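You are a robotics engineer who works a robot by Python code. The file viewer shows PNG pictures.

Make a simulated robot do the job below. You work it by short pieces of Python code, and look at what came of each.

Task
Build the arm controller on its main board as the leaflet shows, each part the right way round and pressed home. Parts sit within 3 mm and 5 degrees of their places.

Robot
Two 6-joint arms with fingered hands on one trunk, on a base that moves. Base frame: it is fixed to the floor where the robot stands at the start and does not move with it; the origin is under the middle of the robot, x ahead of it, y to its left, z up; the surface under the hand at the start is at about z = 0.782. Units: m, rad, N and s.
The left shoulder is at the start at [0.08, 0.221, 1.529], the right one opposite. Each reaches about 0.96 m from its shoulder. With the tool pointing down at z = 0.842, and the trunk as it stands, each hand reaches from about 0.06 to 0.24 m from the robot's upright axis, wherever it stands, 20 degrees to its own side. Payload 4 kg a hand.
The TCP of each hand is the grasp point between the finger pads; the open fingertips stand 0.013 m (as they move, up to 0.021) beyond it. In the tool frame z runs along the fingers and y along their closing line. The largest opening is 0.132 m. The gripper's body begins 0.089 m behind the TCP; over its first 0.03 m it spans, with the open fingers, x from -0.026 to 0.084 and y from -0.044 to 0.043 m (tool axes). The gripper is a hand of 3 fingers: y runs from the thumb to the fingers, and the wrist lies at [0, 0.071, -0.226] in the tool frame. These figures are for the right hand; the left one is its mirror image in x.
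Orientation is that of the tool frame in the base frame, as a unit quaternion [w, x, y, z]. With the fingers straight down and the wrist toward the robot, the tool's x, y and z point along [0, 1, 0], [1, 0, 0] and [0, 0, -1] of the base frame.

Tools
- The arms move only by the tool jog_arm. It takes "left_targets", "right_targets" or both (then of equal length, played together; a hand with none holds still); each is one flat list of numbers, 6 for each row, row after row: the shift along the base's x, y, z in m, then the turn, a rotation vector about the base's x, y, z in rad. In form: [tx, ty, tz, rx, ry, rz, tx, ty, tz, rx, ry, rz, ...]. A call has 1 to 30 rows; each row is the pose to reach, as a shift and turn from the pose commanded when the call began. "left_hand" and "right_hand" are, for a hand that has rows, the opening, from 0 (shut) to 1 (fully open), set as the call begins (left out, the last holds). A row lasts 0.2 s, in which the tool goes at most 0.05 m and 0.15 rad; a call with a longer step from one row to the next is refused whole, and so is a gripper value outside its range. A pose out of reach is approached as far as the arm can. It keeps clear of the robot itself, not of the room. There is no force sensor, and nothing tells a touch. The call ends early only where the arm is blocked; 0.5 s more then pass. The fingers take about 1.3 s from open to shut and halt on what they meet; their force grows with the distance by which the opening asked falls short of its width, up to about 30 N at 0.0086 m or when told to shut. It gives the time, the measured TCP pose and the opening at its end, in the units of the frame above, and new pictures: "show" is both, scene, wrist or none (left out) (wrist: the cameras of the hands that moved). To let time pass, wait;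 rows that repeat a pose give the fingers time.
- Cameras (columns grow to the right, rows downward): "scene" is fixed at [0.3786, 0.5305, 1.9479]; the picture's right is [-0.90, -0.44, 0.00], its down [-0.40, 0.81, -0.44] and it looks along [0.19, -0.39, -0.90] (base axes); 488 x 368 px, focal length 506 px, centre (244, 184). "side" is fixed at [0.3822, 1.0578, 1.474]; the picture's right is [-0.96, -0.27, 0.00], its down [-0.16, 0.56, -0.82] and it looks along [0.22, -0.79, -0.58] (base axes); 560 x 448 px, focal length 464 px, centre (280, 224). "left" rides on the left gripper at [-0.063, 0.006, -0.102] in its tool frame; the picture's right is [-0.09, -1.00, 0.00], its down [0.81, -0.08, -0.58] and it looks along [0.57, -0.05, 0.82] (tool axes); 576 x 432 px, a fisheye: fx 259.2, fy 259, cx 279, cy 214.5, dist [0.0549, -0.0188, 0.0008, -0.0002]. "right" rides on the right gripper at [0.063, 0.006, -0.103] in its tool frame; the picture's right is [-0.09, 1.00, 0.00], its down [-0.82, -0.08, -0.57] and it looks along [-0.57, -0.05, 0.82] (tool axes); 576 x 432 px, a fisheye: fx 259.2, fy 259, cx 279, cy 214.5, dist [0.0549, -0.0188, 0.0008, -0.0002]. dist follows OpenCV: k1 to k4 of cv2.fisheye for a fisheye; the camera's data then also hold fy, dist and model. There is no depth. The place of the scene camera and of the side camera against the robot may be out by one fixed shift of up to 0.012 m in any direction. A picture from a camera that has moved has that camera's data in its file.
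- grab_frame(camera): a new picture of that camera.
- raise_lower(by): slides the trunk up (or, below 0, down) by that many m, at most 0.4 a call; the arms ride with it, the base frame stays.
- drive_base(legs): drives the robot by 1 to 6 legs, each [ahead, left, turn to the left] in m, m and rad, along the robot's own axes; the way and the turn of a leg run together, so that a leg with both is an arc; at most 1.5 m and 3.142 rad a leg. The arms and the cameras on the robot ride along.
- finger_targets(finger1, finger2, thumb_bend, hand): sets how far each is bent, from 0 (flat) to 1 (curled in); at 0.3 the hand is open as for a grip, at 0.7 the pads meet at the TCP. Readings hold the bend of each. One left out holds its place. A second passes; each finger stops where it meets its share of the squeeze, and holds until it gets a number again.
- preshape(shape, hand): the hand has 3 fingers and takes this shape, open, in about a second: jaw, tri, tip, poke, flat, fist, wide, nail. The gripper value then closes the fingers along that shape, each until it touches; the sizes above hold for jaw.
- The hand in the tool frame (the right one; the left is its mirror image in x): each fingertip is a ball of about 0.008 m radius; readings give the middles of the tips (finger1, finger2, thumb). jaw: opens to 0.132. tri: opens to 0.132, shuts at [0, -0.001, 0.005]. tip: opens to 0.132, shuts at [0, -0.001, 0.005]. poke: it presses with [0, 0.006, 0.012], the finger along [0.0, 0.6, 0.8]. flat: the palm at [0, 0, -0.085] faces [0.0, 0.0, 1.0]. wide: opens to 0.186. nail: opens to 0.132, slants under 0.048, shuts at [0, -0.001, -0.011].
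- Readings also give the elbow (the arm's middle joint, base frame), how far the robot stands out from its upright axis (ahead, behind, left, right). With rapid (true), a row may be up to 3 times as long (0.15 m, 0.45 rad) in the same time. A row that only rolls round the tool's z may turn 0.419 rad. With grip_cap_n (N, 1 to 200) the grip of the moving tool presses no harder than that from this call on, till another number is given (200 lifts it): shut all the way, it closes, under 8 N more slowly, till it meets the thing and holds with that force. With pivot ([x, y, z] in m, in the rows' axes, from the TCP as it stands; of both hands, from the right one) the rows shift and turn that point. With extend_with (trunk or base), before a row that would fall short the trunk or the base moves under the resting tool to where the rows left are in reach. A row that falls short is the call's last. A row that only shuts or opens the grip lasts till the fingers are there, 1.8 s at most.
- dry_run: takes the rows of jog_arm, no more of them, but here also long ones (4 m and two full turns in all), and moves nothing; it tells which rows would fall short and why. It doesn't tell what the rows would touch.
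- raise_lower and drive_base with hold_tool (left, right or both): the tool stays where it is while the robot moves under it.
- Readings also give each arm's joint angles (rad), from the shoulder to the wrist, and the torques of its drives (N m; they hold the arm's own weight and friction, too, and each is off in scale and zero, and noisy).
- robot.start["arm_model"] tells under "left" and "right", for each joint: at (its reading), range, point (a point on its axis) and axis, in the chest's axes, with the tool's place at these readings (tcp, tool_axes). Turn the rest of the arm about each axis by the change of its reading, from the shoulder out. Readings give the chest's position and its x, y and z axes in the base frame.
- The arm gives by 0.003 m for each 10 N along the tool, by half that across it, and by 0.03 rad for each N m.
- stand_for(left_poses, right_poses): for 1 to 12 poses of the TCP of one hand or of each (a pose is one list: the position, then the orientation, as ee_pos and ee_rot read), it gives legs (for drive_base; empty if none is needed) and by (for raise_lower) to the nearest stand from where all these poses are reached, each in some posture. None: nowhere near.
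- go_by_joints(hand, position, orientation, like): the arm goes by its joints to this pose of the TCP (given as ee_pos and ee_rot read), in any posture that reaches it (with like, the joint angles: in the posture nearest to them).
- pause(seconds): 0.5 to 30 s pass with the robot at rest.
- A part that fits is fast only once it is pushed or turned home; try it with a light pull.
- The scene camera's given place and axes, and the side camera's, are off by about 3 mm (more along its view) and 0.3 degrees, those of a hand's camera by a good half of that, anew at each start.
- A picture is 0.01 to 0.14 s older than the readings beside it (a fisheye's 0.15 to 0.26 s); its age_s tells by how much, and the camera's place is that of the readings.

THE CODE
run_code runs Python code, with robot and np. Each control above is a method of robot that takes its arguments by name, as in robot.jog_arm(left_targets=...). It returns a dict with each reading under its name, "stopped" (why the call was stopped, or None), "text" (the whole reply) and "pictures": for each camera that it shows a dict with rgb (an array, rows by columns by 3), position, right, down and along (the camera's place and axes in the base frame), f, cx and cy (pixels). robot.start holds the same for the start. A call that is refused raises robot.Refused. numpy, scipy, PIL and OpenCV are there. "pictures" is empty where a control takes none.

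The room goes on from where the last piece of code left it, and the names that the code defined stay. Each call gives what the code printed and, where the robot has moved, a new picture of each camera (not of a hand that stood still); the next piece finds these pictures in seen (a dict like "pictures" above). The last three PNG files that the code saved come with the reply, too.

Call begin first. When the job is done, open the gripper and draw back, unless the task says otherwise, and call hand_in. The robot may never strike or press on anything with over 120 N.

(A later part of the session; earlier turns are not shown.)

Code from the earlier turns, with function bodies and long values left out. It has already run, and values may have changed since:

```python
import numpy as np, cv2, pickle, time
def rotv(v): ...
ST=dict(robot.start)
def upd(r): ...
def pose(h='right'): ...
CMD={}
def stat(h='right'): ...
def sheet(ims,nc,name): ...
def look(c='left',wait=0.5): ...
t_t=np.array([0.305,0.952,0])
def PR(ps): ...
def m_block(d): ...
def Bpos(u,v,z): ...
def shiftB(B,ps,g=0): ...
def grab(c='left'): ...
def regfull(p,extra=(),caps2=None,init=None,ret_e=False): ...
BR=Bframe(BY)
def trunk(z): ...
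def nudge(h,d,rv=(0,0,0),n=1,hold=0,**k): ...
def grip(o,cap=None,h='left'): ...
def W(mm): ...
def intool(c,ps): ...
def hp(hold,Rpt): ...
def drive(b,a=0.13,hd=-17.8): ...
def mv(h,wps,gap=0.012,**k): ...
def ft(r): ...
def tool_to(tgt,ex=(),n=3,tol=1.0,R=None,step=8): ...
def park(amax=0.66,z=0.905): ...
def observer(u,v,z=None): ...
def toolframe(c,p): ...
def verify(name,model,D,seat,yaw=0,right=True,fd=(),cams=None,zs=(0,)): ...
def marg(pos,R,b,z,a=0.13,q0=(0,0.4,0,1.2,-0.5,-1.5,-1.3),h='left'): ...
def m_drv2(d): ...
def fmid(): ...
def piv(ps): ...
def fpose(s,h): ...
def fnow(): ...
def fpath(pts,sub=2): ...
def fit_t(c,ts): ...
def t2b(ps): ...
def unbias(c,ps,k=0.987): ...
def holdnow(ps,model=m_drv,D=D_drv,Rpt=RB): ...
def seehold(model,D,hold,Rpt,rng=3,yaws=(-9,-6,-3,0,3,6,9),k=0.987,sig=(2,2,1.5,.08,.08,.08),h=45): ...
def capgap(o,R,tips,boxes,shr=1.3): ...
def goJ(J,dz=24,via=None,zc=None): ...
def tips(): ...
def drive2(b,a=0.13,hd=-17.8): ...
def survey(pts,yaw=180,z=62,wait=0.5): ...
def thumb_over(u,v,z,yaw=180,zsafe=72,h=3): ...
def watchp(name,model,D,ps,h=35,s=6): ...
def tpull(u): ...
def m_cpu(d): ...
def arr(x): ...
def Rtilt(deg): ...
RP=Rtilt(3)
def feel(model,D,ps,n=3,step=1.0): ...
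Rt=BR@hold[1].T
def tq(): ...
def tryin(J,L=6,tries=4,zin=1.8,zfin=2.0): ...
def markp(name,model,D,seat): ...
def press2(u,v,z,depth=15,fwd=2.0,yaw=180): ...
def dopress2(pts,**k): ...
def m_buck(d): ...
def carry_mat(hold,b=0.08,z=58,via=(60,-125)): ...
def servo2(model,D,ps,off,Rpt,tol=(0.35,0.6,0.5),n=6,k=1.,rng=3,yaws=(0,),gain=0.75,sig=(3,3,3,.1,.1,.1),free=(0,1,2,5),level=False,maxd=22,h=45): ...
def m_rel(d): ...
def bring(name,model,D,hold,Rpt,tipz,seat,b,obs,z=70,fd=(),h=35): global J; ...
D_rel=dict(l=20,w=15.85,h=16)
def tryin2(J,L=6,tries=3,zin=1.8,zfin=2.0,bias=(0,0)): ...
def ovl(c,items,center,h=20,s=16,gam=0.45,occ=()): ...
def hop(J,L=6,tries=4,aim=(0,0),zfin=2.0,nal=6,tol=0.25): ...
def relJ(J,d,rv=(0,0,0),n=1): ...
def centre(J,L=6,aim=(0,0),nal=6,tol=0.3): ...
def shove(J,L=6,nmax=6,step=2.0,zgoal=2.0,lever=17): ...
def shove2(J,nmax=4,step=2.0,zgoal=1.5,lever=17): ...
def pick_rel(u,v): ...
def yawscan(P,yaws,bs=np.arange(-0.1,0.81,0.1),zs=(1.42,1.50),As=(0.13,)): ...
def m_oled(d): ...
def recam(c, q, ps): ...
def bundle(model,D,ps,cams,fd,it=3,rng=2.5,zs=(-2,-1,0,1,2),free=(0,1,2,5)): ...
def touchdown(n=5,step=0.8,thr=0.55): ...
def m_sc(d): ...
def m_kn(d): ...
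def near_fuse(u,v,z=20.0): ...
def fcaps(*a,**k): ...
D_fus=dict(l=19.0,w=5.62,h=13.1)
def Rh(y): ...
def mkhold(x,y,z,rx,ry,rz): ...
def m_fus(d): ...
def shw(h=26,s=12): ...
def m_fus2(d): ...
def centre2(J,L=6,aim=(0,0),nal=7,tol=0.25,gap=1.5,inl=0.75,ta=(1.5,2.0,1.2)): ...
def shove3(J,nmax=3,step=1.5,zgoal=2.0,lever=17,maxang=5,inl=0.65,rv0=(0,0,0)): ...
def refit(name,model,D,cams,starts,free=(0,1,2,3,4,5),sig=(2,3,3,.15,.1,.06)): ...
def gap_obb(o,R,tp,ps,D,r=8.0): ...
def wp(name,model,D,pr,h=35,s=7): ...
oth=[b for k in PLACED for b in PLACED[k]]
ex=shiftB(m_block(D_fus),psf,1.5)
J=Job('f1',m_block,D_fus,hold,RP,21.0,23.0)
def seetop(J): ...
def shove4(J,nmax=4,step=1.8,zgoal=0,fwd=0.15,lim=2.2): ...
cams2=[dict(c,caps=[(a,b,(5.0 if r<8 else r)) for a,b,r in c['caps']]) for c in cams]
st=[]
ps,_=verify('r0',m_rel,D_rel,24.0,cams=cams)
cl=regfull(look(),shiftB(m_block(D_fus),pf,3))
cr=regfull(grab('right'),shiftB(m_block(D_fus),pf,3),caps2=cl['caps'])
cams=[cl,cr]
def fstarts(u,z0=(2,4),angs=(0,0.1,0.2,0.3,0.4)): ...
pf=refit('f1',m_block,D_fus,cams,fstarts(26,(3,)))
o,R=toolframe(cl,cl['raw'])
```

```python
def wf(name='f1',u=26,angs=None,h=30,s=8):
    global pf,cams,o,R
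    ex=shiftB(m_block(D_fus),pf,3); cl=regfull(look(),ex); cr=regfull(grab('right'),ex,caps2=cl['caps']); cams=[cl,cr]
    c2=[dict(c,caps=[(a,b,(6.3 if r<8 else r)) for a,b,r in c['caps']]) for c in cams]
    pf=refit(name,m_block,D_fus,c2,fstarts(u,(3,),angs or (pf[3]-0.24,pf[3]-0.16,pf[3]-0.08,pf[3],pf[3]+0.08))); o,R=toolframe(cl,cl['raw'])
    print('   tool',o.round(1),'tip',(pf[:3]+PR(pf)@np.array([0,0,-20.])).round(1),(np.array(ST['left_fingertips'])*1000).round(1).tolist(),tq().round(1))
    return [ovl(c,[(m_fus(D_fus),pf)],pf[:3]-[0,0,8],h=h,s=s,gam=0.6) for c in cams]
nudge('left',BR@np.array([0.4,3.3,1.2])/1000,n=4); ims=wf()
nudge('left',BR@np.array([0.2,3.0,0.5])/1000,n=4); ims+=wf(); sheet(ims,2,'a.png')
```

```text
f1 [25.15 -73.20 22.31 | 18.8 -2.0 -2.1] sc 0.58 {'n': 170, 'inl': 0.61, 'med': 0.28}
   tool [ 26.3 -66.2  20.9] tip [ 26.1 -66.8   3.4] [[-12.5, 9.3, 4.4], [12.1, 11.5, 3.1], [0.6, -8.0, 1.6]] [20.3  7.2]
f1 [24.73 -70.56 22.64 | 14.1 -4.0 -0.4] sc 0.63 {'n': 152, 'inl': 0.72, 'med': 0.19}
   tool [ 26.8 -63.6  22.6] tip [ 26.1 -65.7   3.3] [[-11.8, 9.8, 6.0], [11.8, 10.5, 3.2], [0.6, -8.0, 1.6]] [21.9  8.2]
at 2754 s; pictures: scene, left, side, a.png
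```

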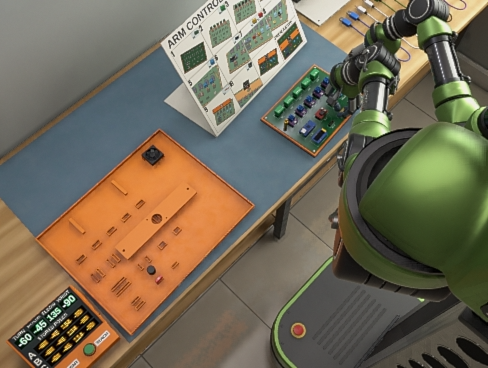

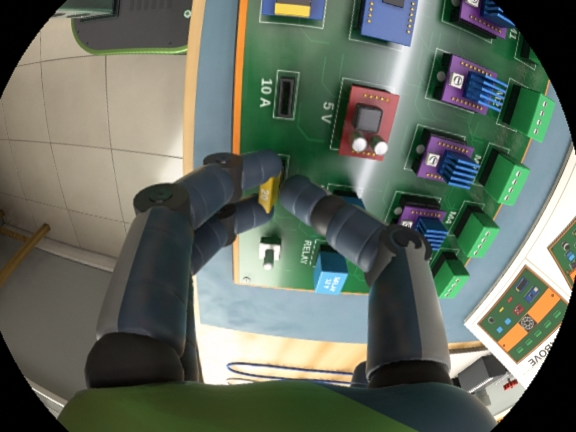

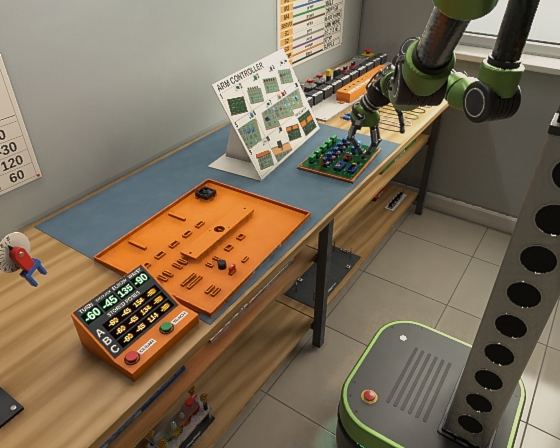

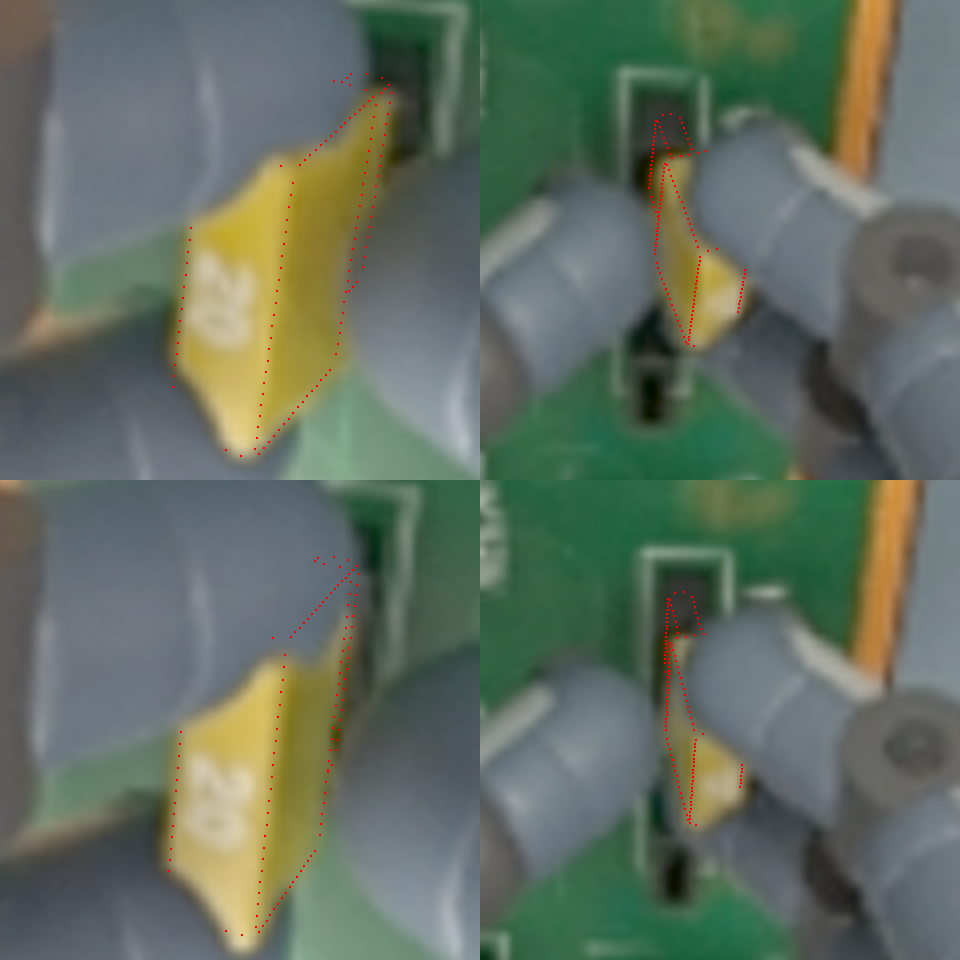

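```python
nudge('left',BR@np.array([0.3,3.2,0.3])/1000,n=4); ims=wf()
nudge('left',BR@np.array([0,0,2.5])/1000,n=4); ims+=wf(); sheet(ims,2,'a.png')
```

```text
f1 [25.91 -67.91 23.64 | 6.8 -0.7 -1.9] sc 0.58 {'n': 137, 'inl': 0.63, 'med': 0.21}
   tool [ 27.1 -61.2  23.6] tip [ 26.2 -65.6   3.8] [[-11.7, 9.0, 4.5], [12.7, 11.4, 2.2], [0.6, -8.0, 1.6]] [22.1  8.6]
f1 [25.83 -67.33 23.90 | 2.7 0.9 -0.6] sc 0.52 {'n': 135, 'inl': 0.56, 'med': 0.23}
   tool [ 26.6 -61.4  24.4] tip [ 25.5 -66.4   3.9] [[-11.9, 9.2, 5.9], [12.7, 11.4, 2.2], [0.6, -8.0, 1.6]] [24.5 10.3]
at 2757 s; pictures: scene, side, a.png
```

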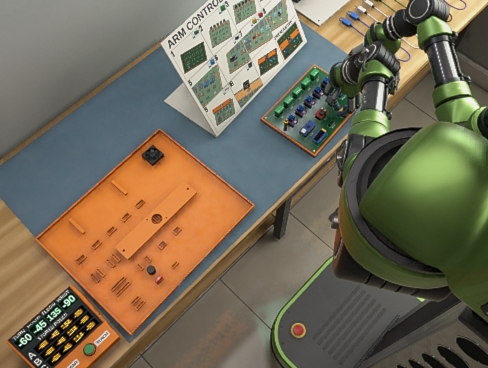

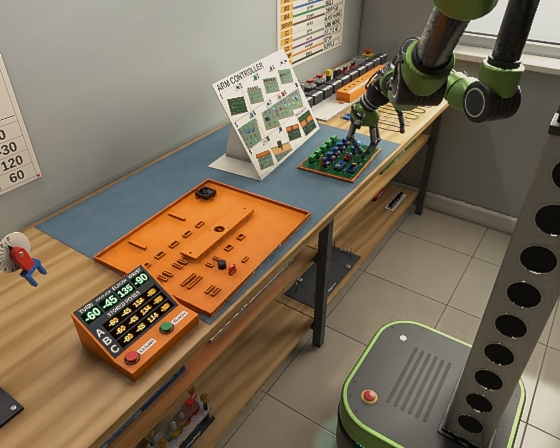

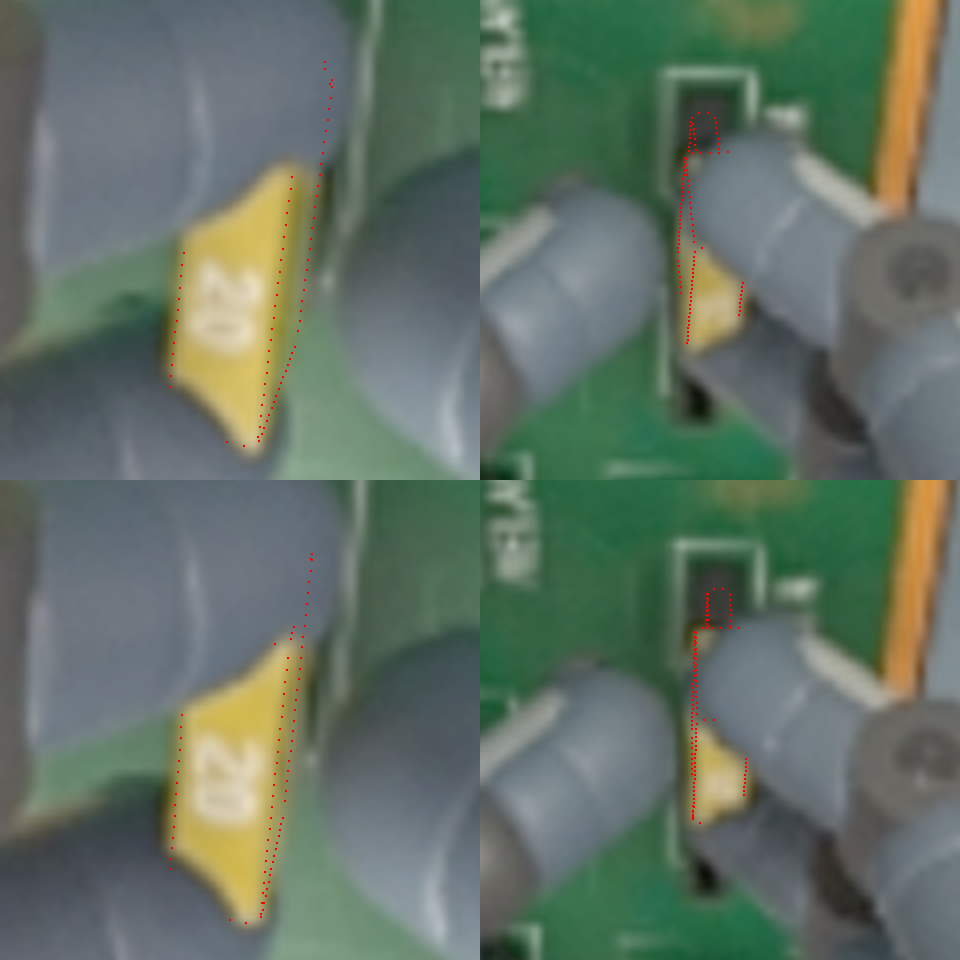

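```python
ims=[]
for i in range(3):
    top=pf[:2]-[26,-66.05]; d=np.r_[-0.6*top,-(4.0 if i==0 else 2.2)]
    nudge('left',BR@d/1000,n=5); im=wf(angs=(-0.08,0,0.08))
    if abs(pf[3])>0.15 or o[2]<20: break
sheet(im,2,'a.png')
```

```text
f1 [27.25 -61.92 24.40 | -7.8 3.9 1.2] sc 0.65 {'n': 135, 'inl': 0.7, 'med': 0.14}
   tool [ 27.3 -60.2  23.6] tip [ 25.9 -64.7   4.6] [[-12.0, 7.1, 4.7], [12.0, 10.5, 3.8], [0.6, -8.0, 1.6]] [20.7  8. ]
f1 [27.64 -63.27 24.66 | -4.8 4.3 3.6] sc 0.69 {'n': 146, 'inl': 0.74, 'med': 0.15}
   tool [ 27.4 -60.5  22.9] tip [ 26.2 -65.    4.8] [[-12.6, 8.3, 5.4], [12.0, 10.5, 3.8], [0.2, -7.1, 2.9]] [19.4  6.6]
f1 [27.87 -65.39 24.85 | -6.2 4.7 4.3] sc 0.76 {'n': 128, 'inl': 0.83, 'med': 0.13}
   tool [ 27.4 -62.1  23.2] tip [ 26.4 -67.7   5. ] [[-11.8, 7.1, 4.4], [12.0, 10.5, 3.8], [0.3, -8.4, 1.5]] [15.   4.8]
at 2763 s; pictures: scene, side, a.png
```

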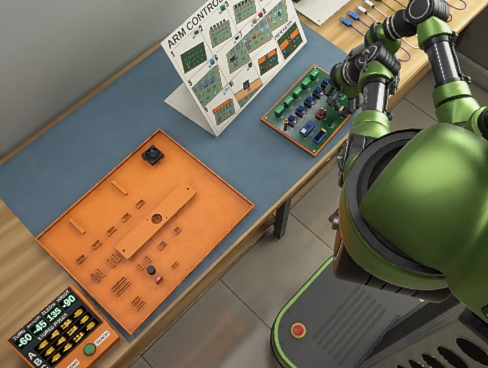

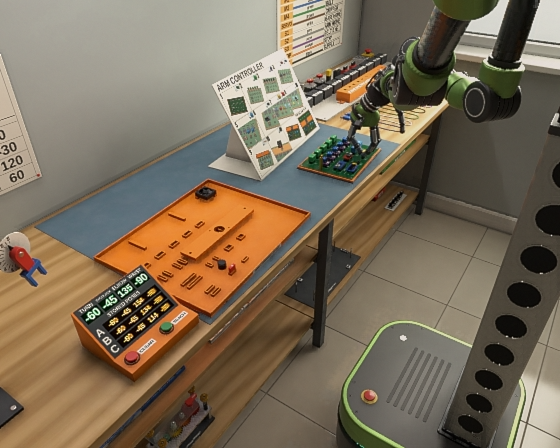

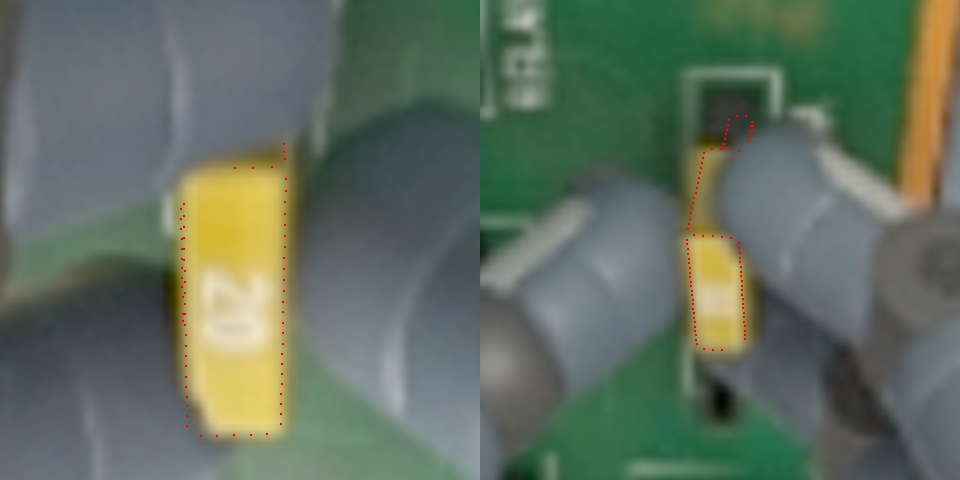

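```python
nudge('left',BR@np.array([-0.3,0.8,3.5])/1000,n=4); ims=wf(angs=(-0.16,-0.08,0,0.08)); print(ST['left_grip_width'])
nudge('left',BR@np.array([0,-2.0,0.3])/1000,n=3); grip(W(11),8); upd(robot.pause(seconds=0.6)); ims+=wf(angs=(-0.08,0,0.08,0.16)); print(ST['left_grip_width'])
sheet(ims,2,'a.png')
```

```text
f1 [27.39 -65.07 25.00 | -1.1 4.6 -1.4] sc 0.76 {'n': 191, 'inl': 0.83, 'med': 0.18}
   tool [ 26.4 -63.9  22.2] tip [ 25.8 -65.4   5.1] [[-12.5, 9.3, 6.0], [12.0, 10.5, 3.8], [0.3, -8.4, 1.5]] [20.2  7.1]
0.0069
f1 [27.37 -65.39 25.26 | -0.4 4.3 1.1] sc 0.80 {'n': 182, 'inl': 0.88, 'med': 0.15}
   tool [ 25.6 -65.2  22.1] tip [ 25.9 -65.6   5.3] [[-11.8, 9.9, 4.9], [11.1, 8.5, 3.4], [0.1, -9.2, 2.2]] [19.4  7.3]
0.0088
at 2769 s; pictures: scene, side, a.png
```

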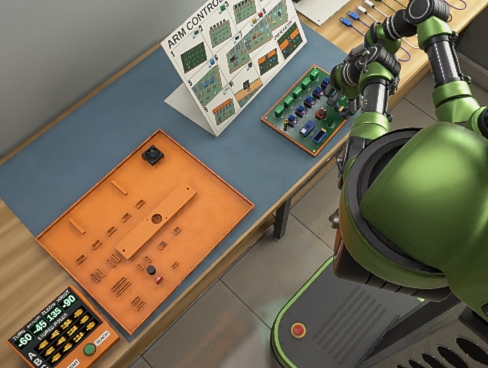

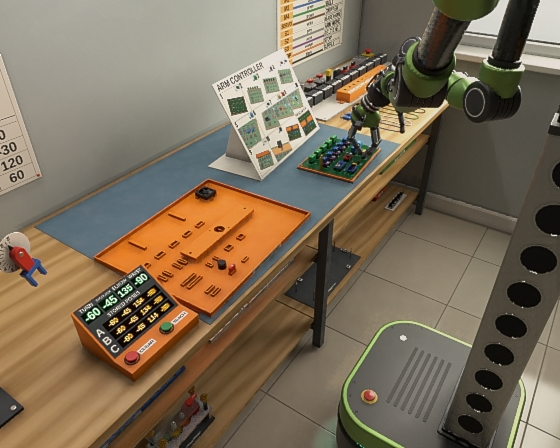

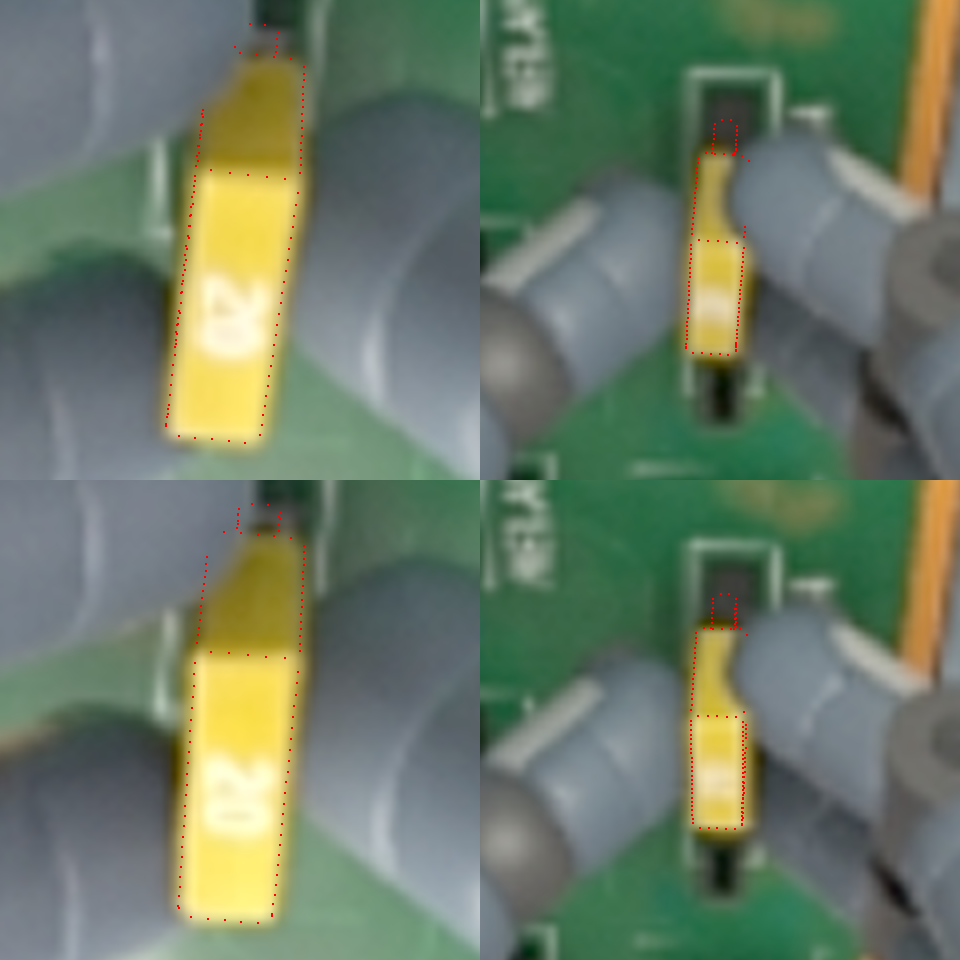

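```python
grip(W(14.5),8); upd(robot.pause(seconds=0.6)); print(tips(),ST['left_grip_width'])
ims=wf(angs=(-0.08,0,0.08)); sheet(ims,2,'a.png')
tp=np.array(ST['left_fingertips'])*1000; dist=tp[:2,1].mean()-tp[2,1]; print('centre distance',dist)
if dist>23.5:
    nudge('left',[0,0,0.016],n=8); ims+=wf(angs=(-0.08,0,0.08)); sheet(ims,2,'a.png'); verify('r0',m_rel,D_rel,24.0,cams=cams)
```

```text
[[14.1, 5.8], [12.1, 3.2], [-12.8, 3.7]] 0.012
f1 [27.03 -65.27 25.13 | -2.4 2.6 1.9] sc 0.85 {'n': 238, 'inl': 0.89, 'med': 0.15}
   tool [ 25.4 -65.2  22.3] tip [ 26.2 -66.1   5.2] [[-12.2, 15.4, 5.6], [12.6, 14.0, 5.1], [-0.4, -16.2, 4.0]] [20.1  7. ]
centre distance 30.9
f1 [27.21 -65.30 25.15 | -2.1 3.8 1.4] sc 0.84 {'n': 237, 'inl': 0.88, 'med': 0.14}
   tool [ 25.1 -65.6  37.4] tip [ 25.9 -66.1   5.2] [[-12.2, 15.4, 5.6], [12.0, 15.7, 4.8], [0.0, -17.5, 4.0]] [19.4  7.4]
VERIFY r0 off [0.20 -0.03 1.03 | -0.5 0.8 2.6] {'n': 226, 'inl': 0.83, 'med': 0.18} sc 0.76
at 2774 s; pictures: scene, left, side, a.png
```

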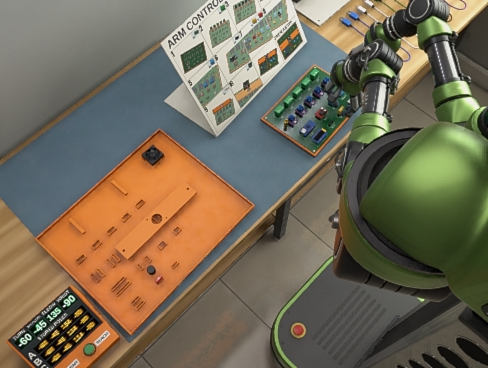

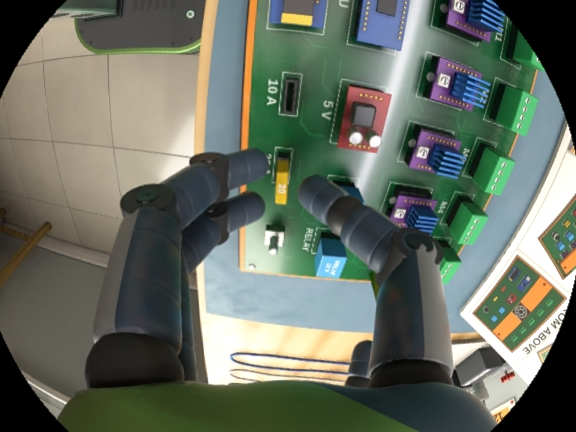

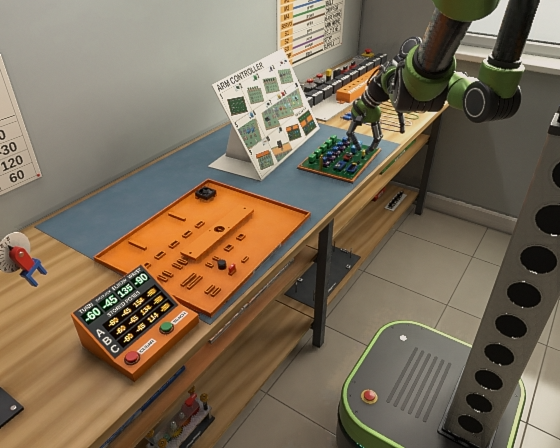

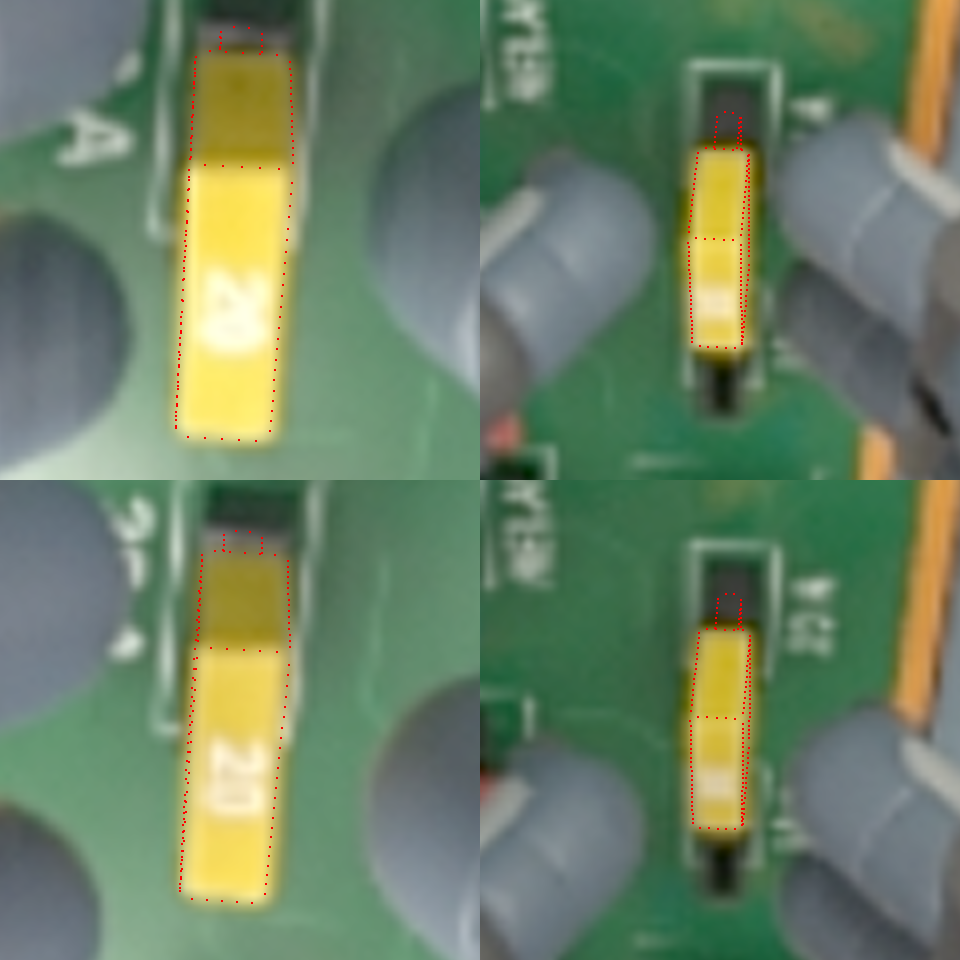

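```python
nudge('left',[0,0,0.03],n=3); grip(W(14.5),200)
holdD=mkhold(-6.6,0.5,0.8,4.5,0,-42); print(holdD[0].round(2))
def pinch_open(): upd(robot.finger_targets(finger1=0.665,finger2=0.42,thumb_bend=0.665,hand='left')); print('tips',(np.array(ST['left_fingertips'])*1000).round(1).tolist())
pinch_open()
R=holdD[1].T; o=np.array([26.8,-65.5,25.15])-R@holdD[0]; print(o.round(1),marg(Bpos(*o),BR@R,0.15,1.44,q0=ST['left_joint angles']),marg(Bpos(*o),BR@R,0.0,1.47,q0=ST['left_joint angles']))
print('others',capgap(o-[0,0,4],R,ST['left_fingertips'],oth,shr=-1),'fuse',gap_obb(o,R,ST['left_fingertips'],pf,D_fus)-2.1)
print([(o+R@np.array(t)*1000).round(1) for t in ST['left_fingertips']])
```

```text
[-6.6  -0.46 -0.83]
tips [[-12.2, 15.4, 5.6], [11.3, 50.6, 5.9], [0.5, -16.2, 3.9]]
[ 32.  -61.5  24. ] (-1, array([-1.03,  0.81,  0.  ,  0.43, -0.54, -1.47, -1.21])) (0.47, array([-0.88,  0.4 ,  0.  ,  1.02, -0.58, -1.54, -1.43]))
others [37.4 44.7  5.3] fuse [ 5.5 36.4  5.1]
[array([ 33.5, -81.7,  20.8]), array([ 74.5, -91.9,  23.2]), array([ 21.7, -49.7,  18.3])]
at 2776 s; pictures: scene, left, side
```

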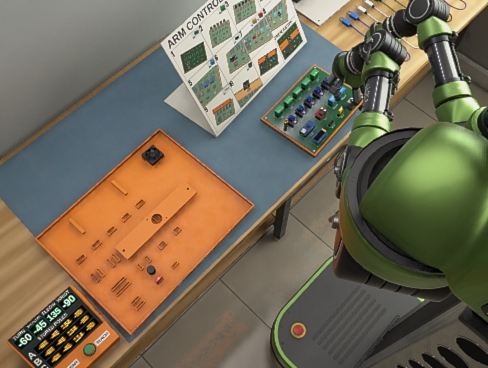

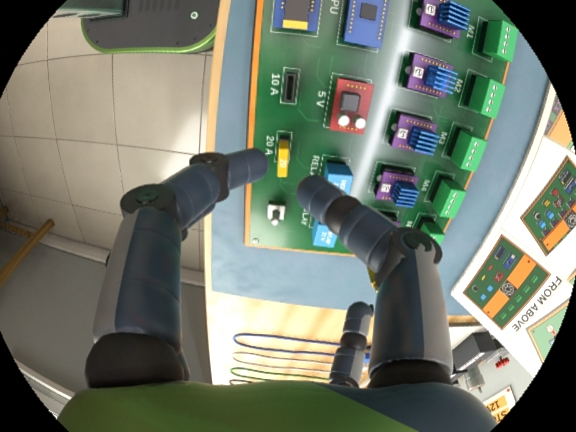

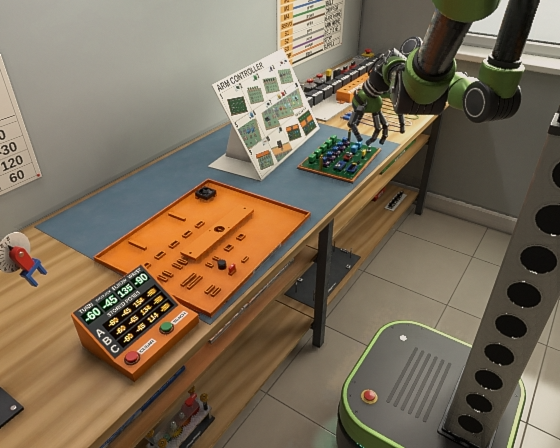

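```python
park(); drive(-0.03); trunk(1.47); observer(26,-62); stat()
R=holdD[1].T; ot=np.array([26.8,-65.5,25.15])-R@holdD[0]; print(marg(Bpos(*ot),BR@R,-0.03,1.47))
ex=shiftB(m_block(D_fus),pf,1.5); Rt=R.copy()
mv('left',[(Bpos(ot[0],ot[1],90),BR@Rt),(Bpos(ot[0],ot[1],46),BR@Rt)],step=0.02,astep=0.08)
tool_to(ot+[0,0,18],ex,R=Rt,tol=0.6); tool_to(ot,ex,R=Rt,tol=0.5,step=4,n=4)
ims=wf(angs=(-0.08,0,0.08),h=36); print(hp(intool(cams[0],pf),RP)); sheet(ims,2,'a.png')
```

```text
base [  0.133  -0.033 -18.335] None
Traceback (most recent call last):
  File "code289", line 1, in <module>
    park(); drive(-0.03); trunk(1.47); observer(26,-62); stat()
                                       ~~~~~~~~^^^^^^^^
AssertionError: clock: 2783.2
left_ee_pos: [0.4364, -0.4607, 0.9038]
left_ee_rot: [-0.017, -0.615, 0.788, 0.02]
left_grip_width: 0.0178
left_shape: fingers
left_bend: [0.66, 0.42, 0.65]
left_fingertips: [[-0.0122, 0.0154, 0.0056], [0.0127, 0.0531, 0.0051], [0.0005, -0.0162, 0.0039]]
left_joint angles: [-1.047, 0.55, 0.0, 1.035, -0.597, -1.314, -1.944]
left_joint torques: [0.32, 19.15, -0.75, 7.98, -0.52, 0.04, -0.04]
left_elbow: [0.3082, -0.1075, 1.1711]
right_ee_pos: [0.423, -0.4866, 0.9024]
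right_ee_rot: [0.089, -0.675, 0.728, 0.082]
right_grip_width: 0.1312
right_shape: jaw
right_bend: [0.3, 0.3, 0.3]
right_fingertips: [[0.0123, 0.074, 0.0051], [-0.0124, 0.0742, 0.0053], [-0.0003, -0.0747, 0.0037]]
right_joint angles: [0.475, -0.161, 0.0, 1.936, 0.611, -1.363, 2.51]
right_joint torques: [-1.41, 4.72, -3.08, 7.89, 0.85, 0.57, -0.18]
right_elbow: [0.1066, -0.2903, 1.0933]
right hand out of reach, approached as far as the arm can: row 3 (row 3: the arm would meet the other arm; short by 0.006 m and 0.0 rad)
right joints allow a turn about the tool's z of: [0.0, -1.047]
trunk travel left (down, up): [-0.722, 0.118]
robot x, y, heading: [0.1167, -0.0722, -0.32]
stands out: [0.508, 0.29, 0.318, 0.433]
chest position: [0.117, -0.0721, 1.4678]
chest axes: [[0.9498, -0.313, -0.0017], [0.313, 0.9498, 0.0016], [0.0011, -0.002, 1.0]]
at 2783 s; pictures: scene, right, left, side
```

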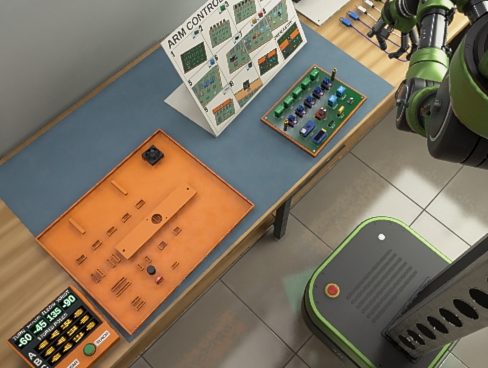

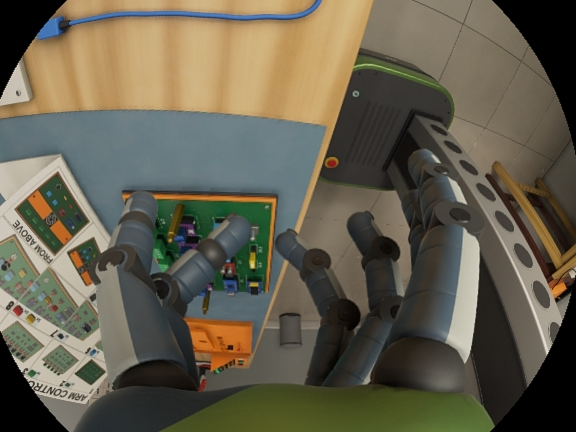

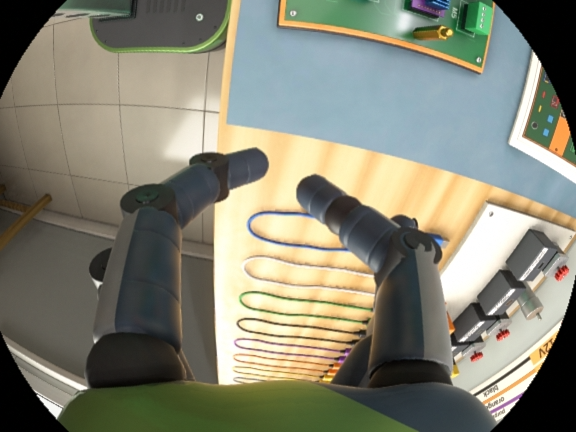

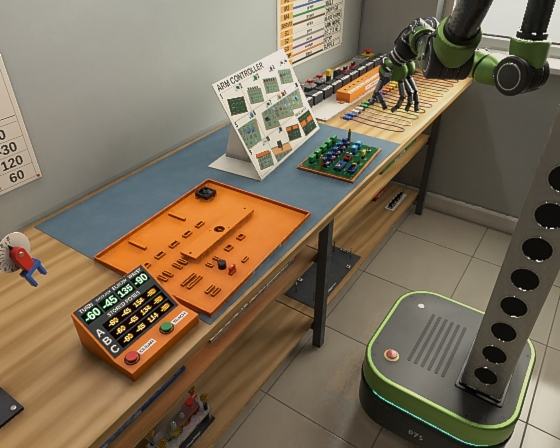

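```python
CMD.clear()
p,R=pose('right'); mv('right',[(p-t_t*0.07*np.sign(t_t[1]),R)],step=0.015)
R=holdD[1].T; ot=np.array([26.8,-65.5,25.15])-R@holdD[0]; Rt=R.copy(); print(marg(Bpos(*ot),BR@R,-0.03,1.47))
p,R0=pose('left'); mv('left',[(Bpos(ot[0],ot[1],115),R0)],step=0.02); mv('left',[(Bpos(ot[0],ot[1],90),BR@Rt)],astep=0.08)
observer(26,-62); stat()
ex=shiftB(m_block(D_fus),pf,1.5)
mv('left',[(Bpos(ot[0],ot[1],46),BR@Rt)],step=0.02,astep=0.08)
tool_to(ot+[0,0,18],ex,R=Rt,tol=0.6); tool_to(ot,ex,R=Rt,tol=0.5,step=4,n=4)
ims=wf(angs=(-0.08,0,0.08),h=36); print(hp(intool(cams[0],pf),RP)); sheet(ims,2,'a.png')
```

```text
(0.46, array([-0.84,  0.32,  0.  ,  1.13, -0.58, -1.55, -1.48]))
right [ 0.4566 -0.38    0.872 ] yaw 176.8 z [ 0.0151  0.2411 -0.9704] w 0.1312 q [ 0.133 -0.251  0.     1.923  0.485 -1.108  2.744] chest [0.1178, -0.0729, 1.466] t 2791.9
f1 [27.09 -65.30 25.04 | -2.7 4.4 3.1] sc 0.75 {'n': 233, 'inl': 0.82, 'med': 0.22}
   tool [ 32.1 -61.1  24.3] tip [ 25.6 -66.3   5.1] [[-12.2, 15.4, 5.6], [12.7, 53.1, 5.1], [0.5, -16.2, 3.9]] [14.6  7.3]
[-6.53 0.16 0.42 | 2.0 4.1 -38.7]
at 2800 s; pictures: scene, right, left, side, a.png
```

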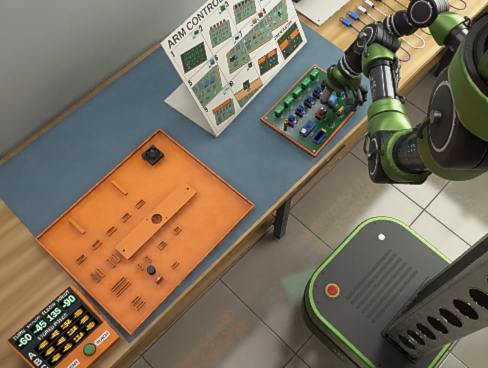

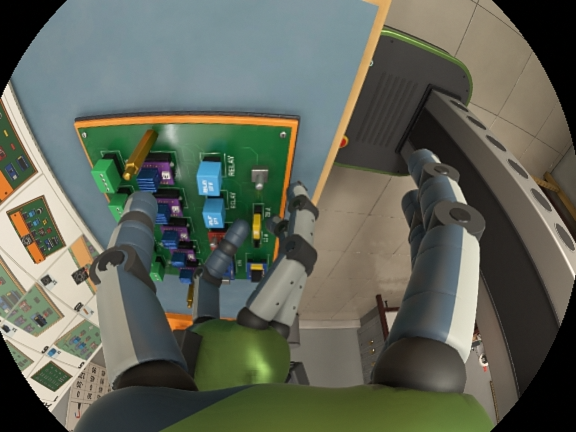

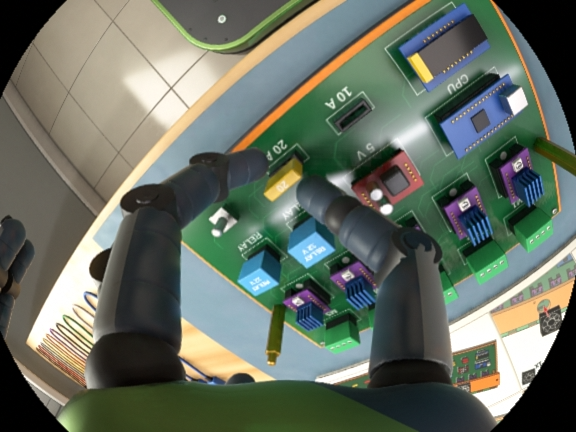

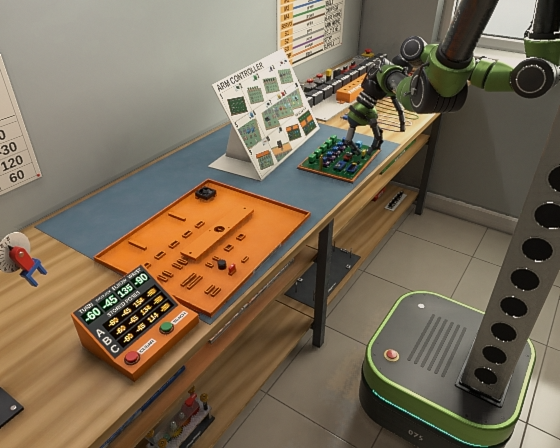

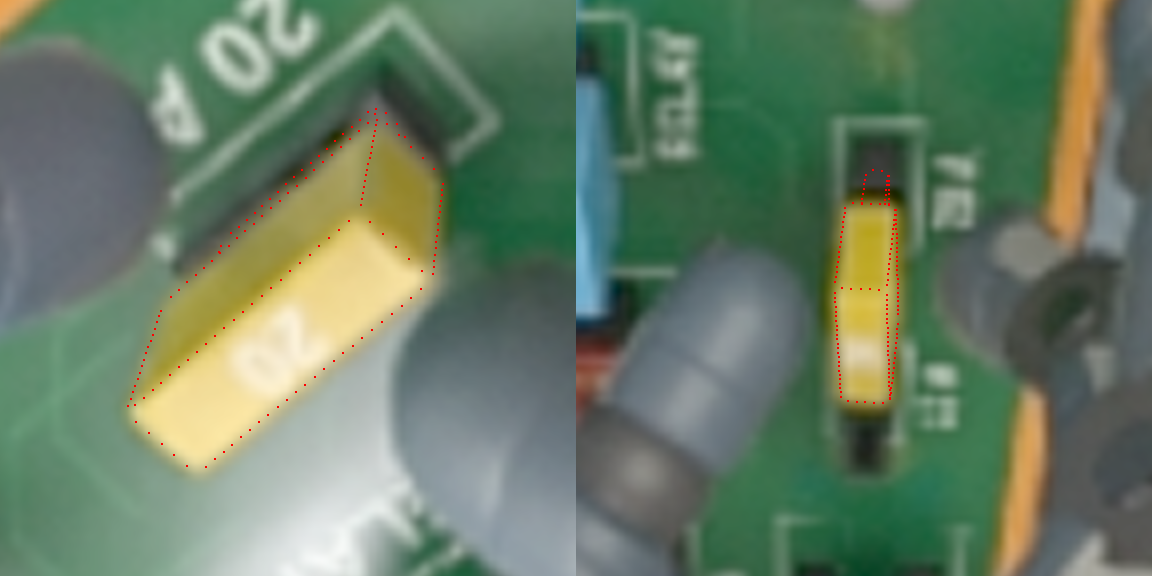

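```python
upd(robot.finger_targets(finger1=0.718,thumb_bend=0.718,hand='left')); print(ST['left_bend'])
ims=wf(angs=(-0.08,0,0.08),h=30,s=10); print(hp(intool(cams[0],pf),RP)); sheet(ims,2,'a.png')
```

```text
[0.71, 0.42, 0.72]
f1 [27.11 -66.95 25.14 | 2.3 5.5 0.8] sc 0.82 {'n': 217, 'inl': 0.87, 'med': 0.07}
   tool [ 31.9 -62.   23.8] tip [ 25.2 -66.2   5.2] [[-12.3, 8.0, 4.7], [12.7, 53.1, 5.1], [-0.3, -7.5, 3.2]] [15.4  7.1]
[-6.93 -0.50 0.97 | 7.0 5.4 -40.9]
at 2801 s; pictures: scene, left, side, a.png
```

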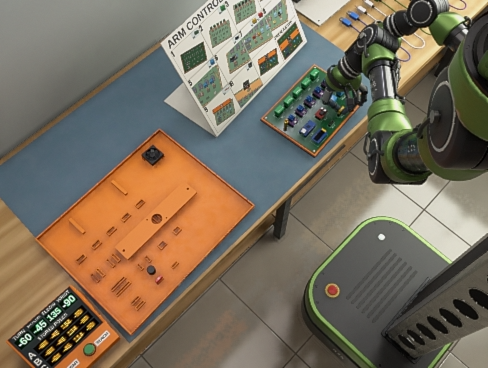

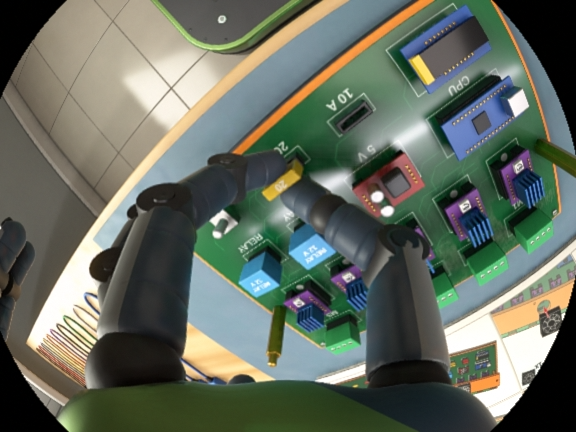

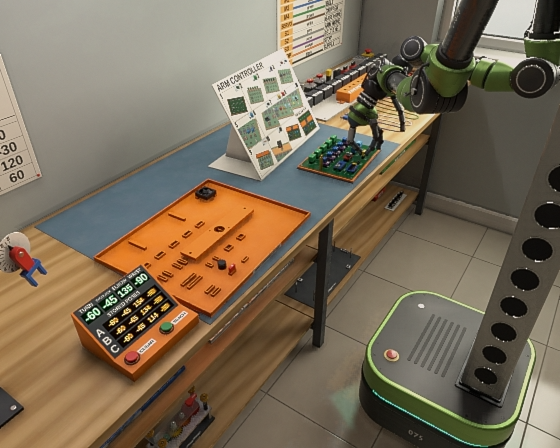

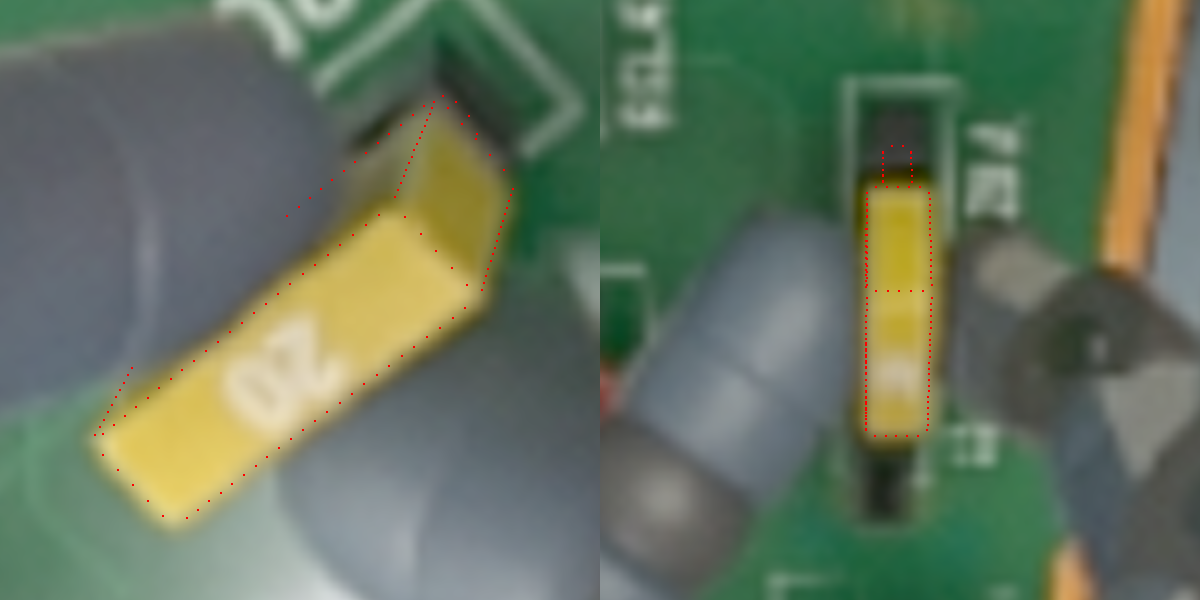

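```python
upd(robot.finger_targets(finger1=0.73,thumb_bend=0.73,hand='left')); print(ST['left_bend'],tips())
hold=intool(cams[0],pf); J=Job('f1',m_block,D_fus,hold,RP,20.0,22.2); J.kw=dict(sig=(2,2,2,.05,.05,.06)); J.est=None; J.n=0; J.see(rng=1.5)
assert J.inf['inl']>0.7
def shove5(J,nmax=4,step=1.8,zgoal=0,lim=2.2,rot=0.6):
    t0=tq(); tot=0; top=J.ps[:2]-J.uv
    for i in range(nmax):
        o,R=toolframe(J.cl,J.cl['raw']); rv=-rot*np.radians(J.ang)*(np.abs(J.ang)>1.5)*[0,1,1]; arm=J.ps[:3]-o
        dt=np.r_[-0.7*top,-step]-(rotv(rv)@arm-arm); nudge('left',BR@dt/1000,BR@rv,4)
        tot+=step; top=seetop(J); print('  push %.1f dtq'%tot,(tq()-t0).round(1),tips())
        if J.ps[2]-J.seat<zgoal or np.abs(top).max()>lim or J.inf['inl']<0.6 or abs(J.ang[2])>6: break
    return tot
tot=shove5(J,nmax=4); shw()
```

```text
[0.72, 0.42, 0.71] [[4.9, 3.3], [53.1, 5.1], [-8.9, 3.6]]
  f1 tip err [-0.14 -0.26] dz 3.83 ang [-3.8  2.5 -1.1] | cmd err [-0.14 -0.26] dz 3.9| inl 0.92 hold [-6.62 0.84 1.87 | 0.8 2.6 -43.0]
  top off [ 0.3 -1.3] dz 3.25 ang [-1.7  3.   0.1] inl 0.77 hold [-7.12 -1.81 2.34 | 2.9 4.1 -41.7]
  push 1.8 dtq [-2.2 -1.3] [[6.8, 3.8], [53.1, 5.1], [-5.0, 2.9]]
  top off [-0.11  1.16] dz 2.58 ang [-3.8  0.2 -0.3] inl 0.9 hold [-6.51 0.04 2.35 | 0.8 3.3 -41.9]
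  push 3.6 dtq [-2.7 -2.1] [[6.2, 2.9], [53.1, 5.1], [-7.3, 3.8]]
  top off [ 0.37 -0.05] dz 1.68 ang [-0.6  1.5  0.2] inl 0.91 hold [-6.65 -1.02 4.22 | 3.9 4.5 -41.5]
  push 5.4 dtq [-2.1 -1.2] [[7.3, 2.4], [53.1, 5.1], [-6.0, 1.7]]
  top off [ 0.28 -0.14] dz 1.82 ang [-0.3  1.4 -0.1] inl 0.9 hold [-6.74 -1.25 4.61 | 4.2 4.4 -41.7]
  push 7.2 dtq [-2.6 -2.1] [[7.3, 2.4], [53.1, 5.1], [-6.0, 1.7]]
at 2810 s; pictures: scene, left, side, a.png
```

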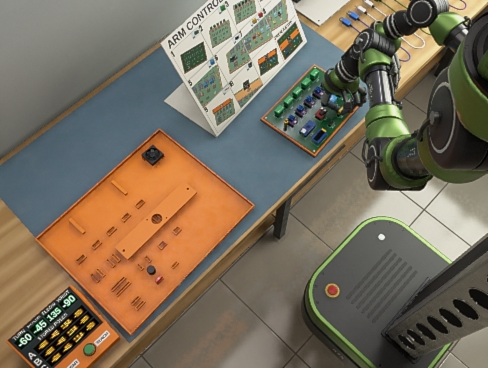

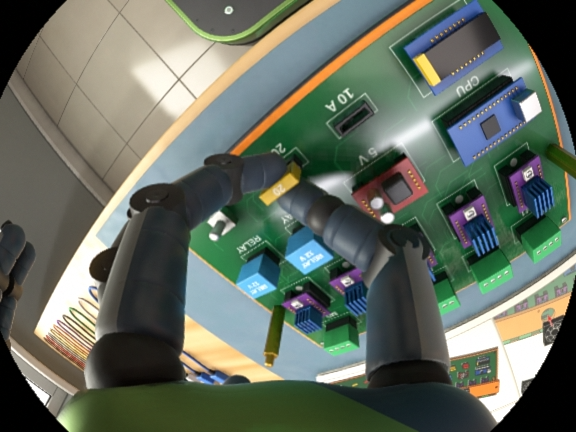

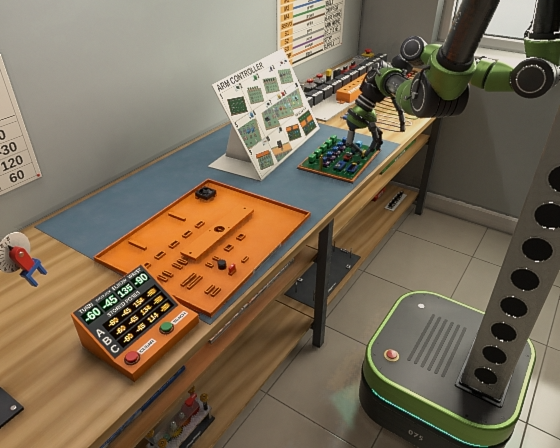

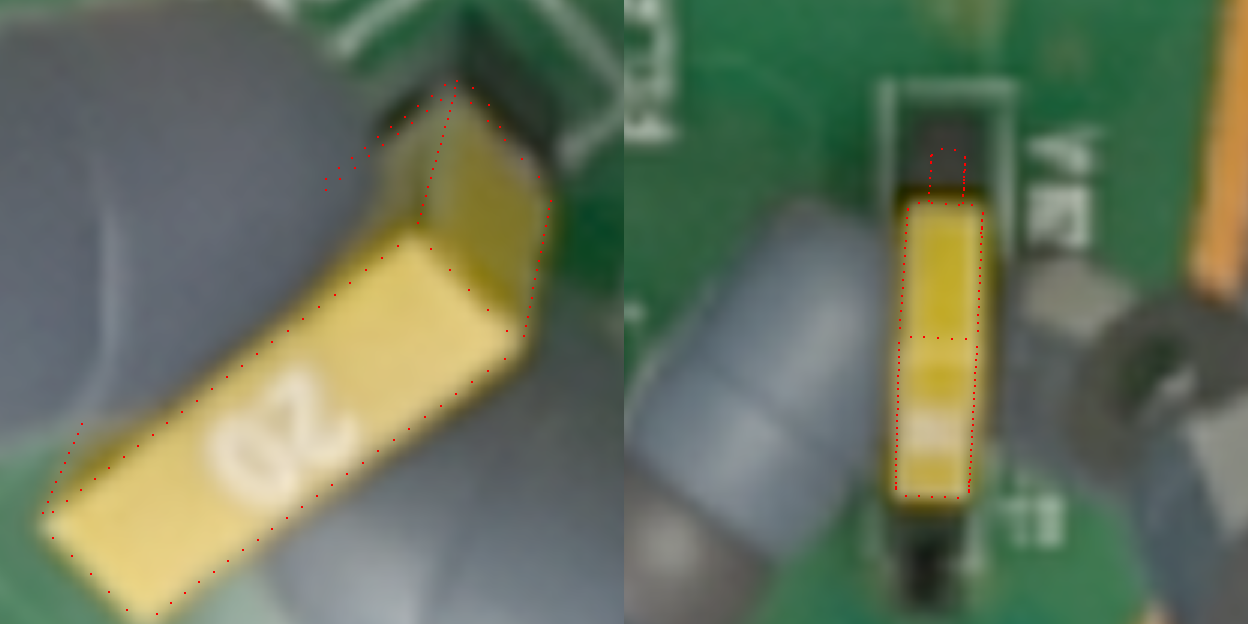

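```python
tot+=shove5(J,nmax=3,step=2.0,zgoal=0.3); shw()
o,R=toolframe(J.cl,J.cl['raw']); print('tool',o.round(1),capgap(o,R,ST['left_fingertips'],oth,shr=-1))
```

```text
top off [ 0.11 -0.13] dz 0.89 ang [-0.3 -0.1  0.3] inl 0.89 hold [-6.82 -1.04 4.09 | 4.3 2.9 -41.4]
  push 2.0 dtq [-1.3 -0.9] [[6.2, 4.7], [53.1, 5.1], [-7.2, 4.1]]
  top off [ 0.55 -1.74] dz -0.78 ang [5.4 2.1 1. ] inl 0.93 hold [-7.41 -3.36 5.90 | 10.1 5.0 -40.8]
  push 4.0 dtq [-0.4 -0.2] [[7.2, 5.1], [53.1, 5.1], [-4.5, 0.4]]
tool [ 30.2 -60.9  15.1] [30.5 43.8  5.6]
at 2814 s; pictures: scene, left, side, a.png
```

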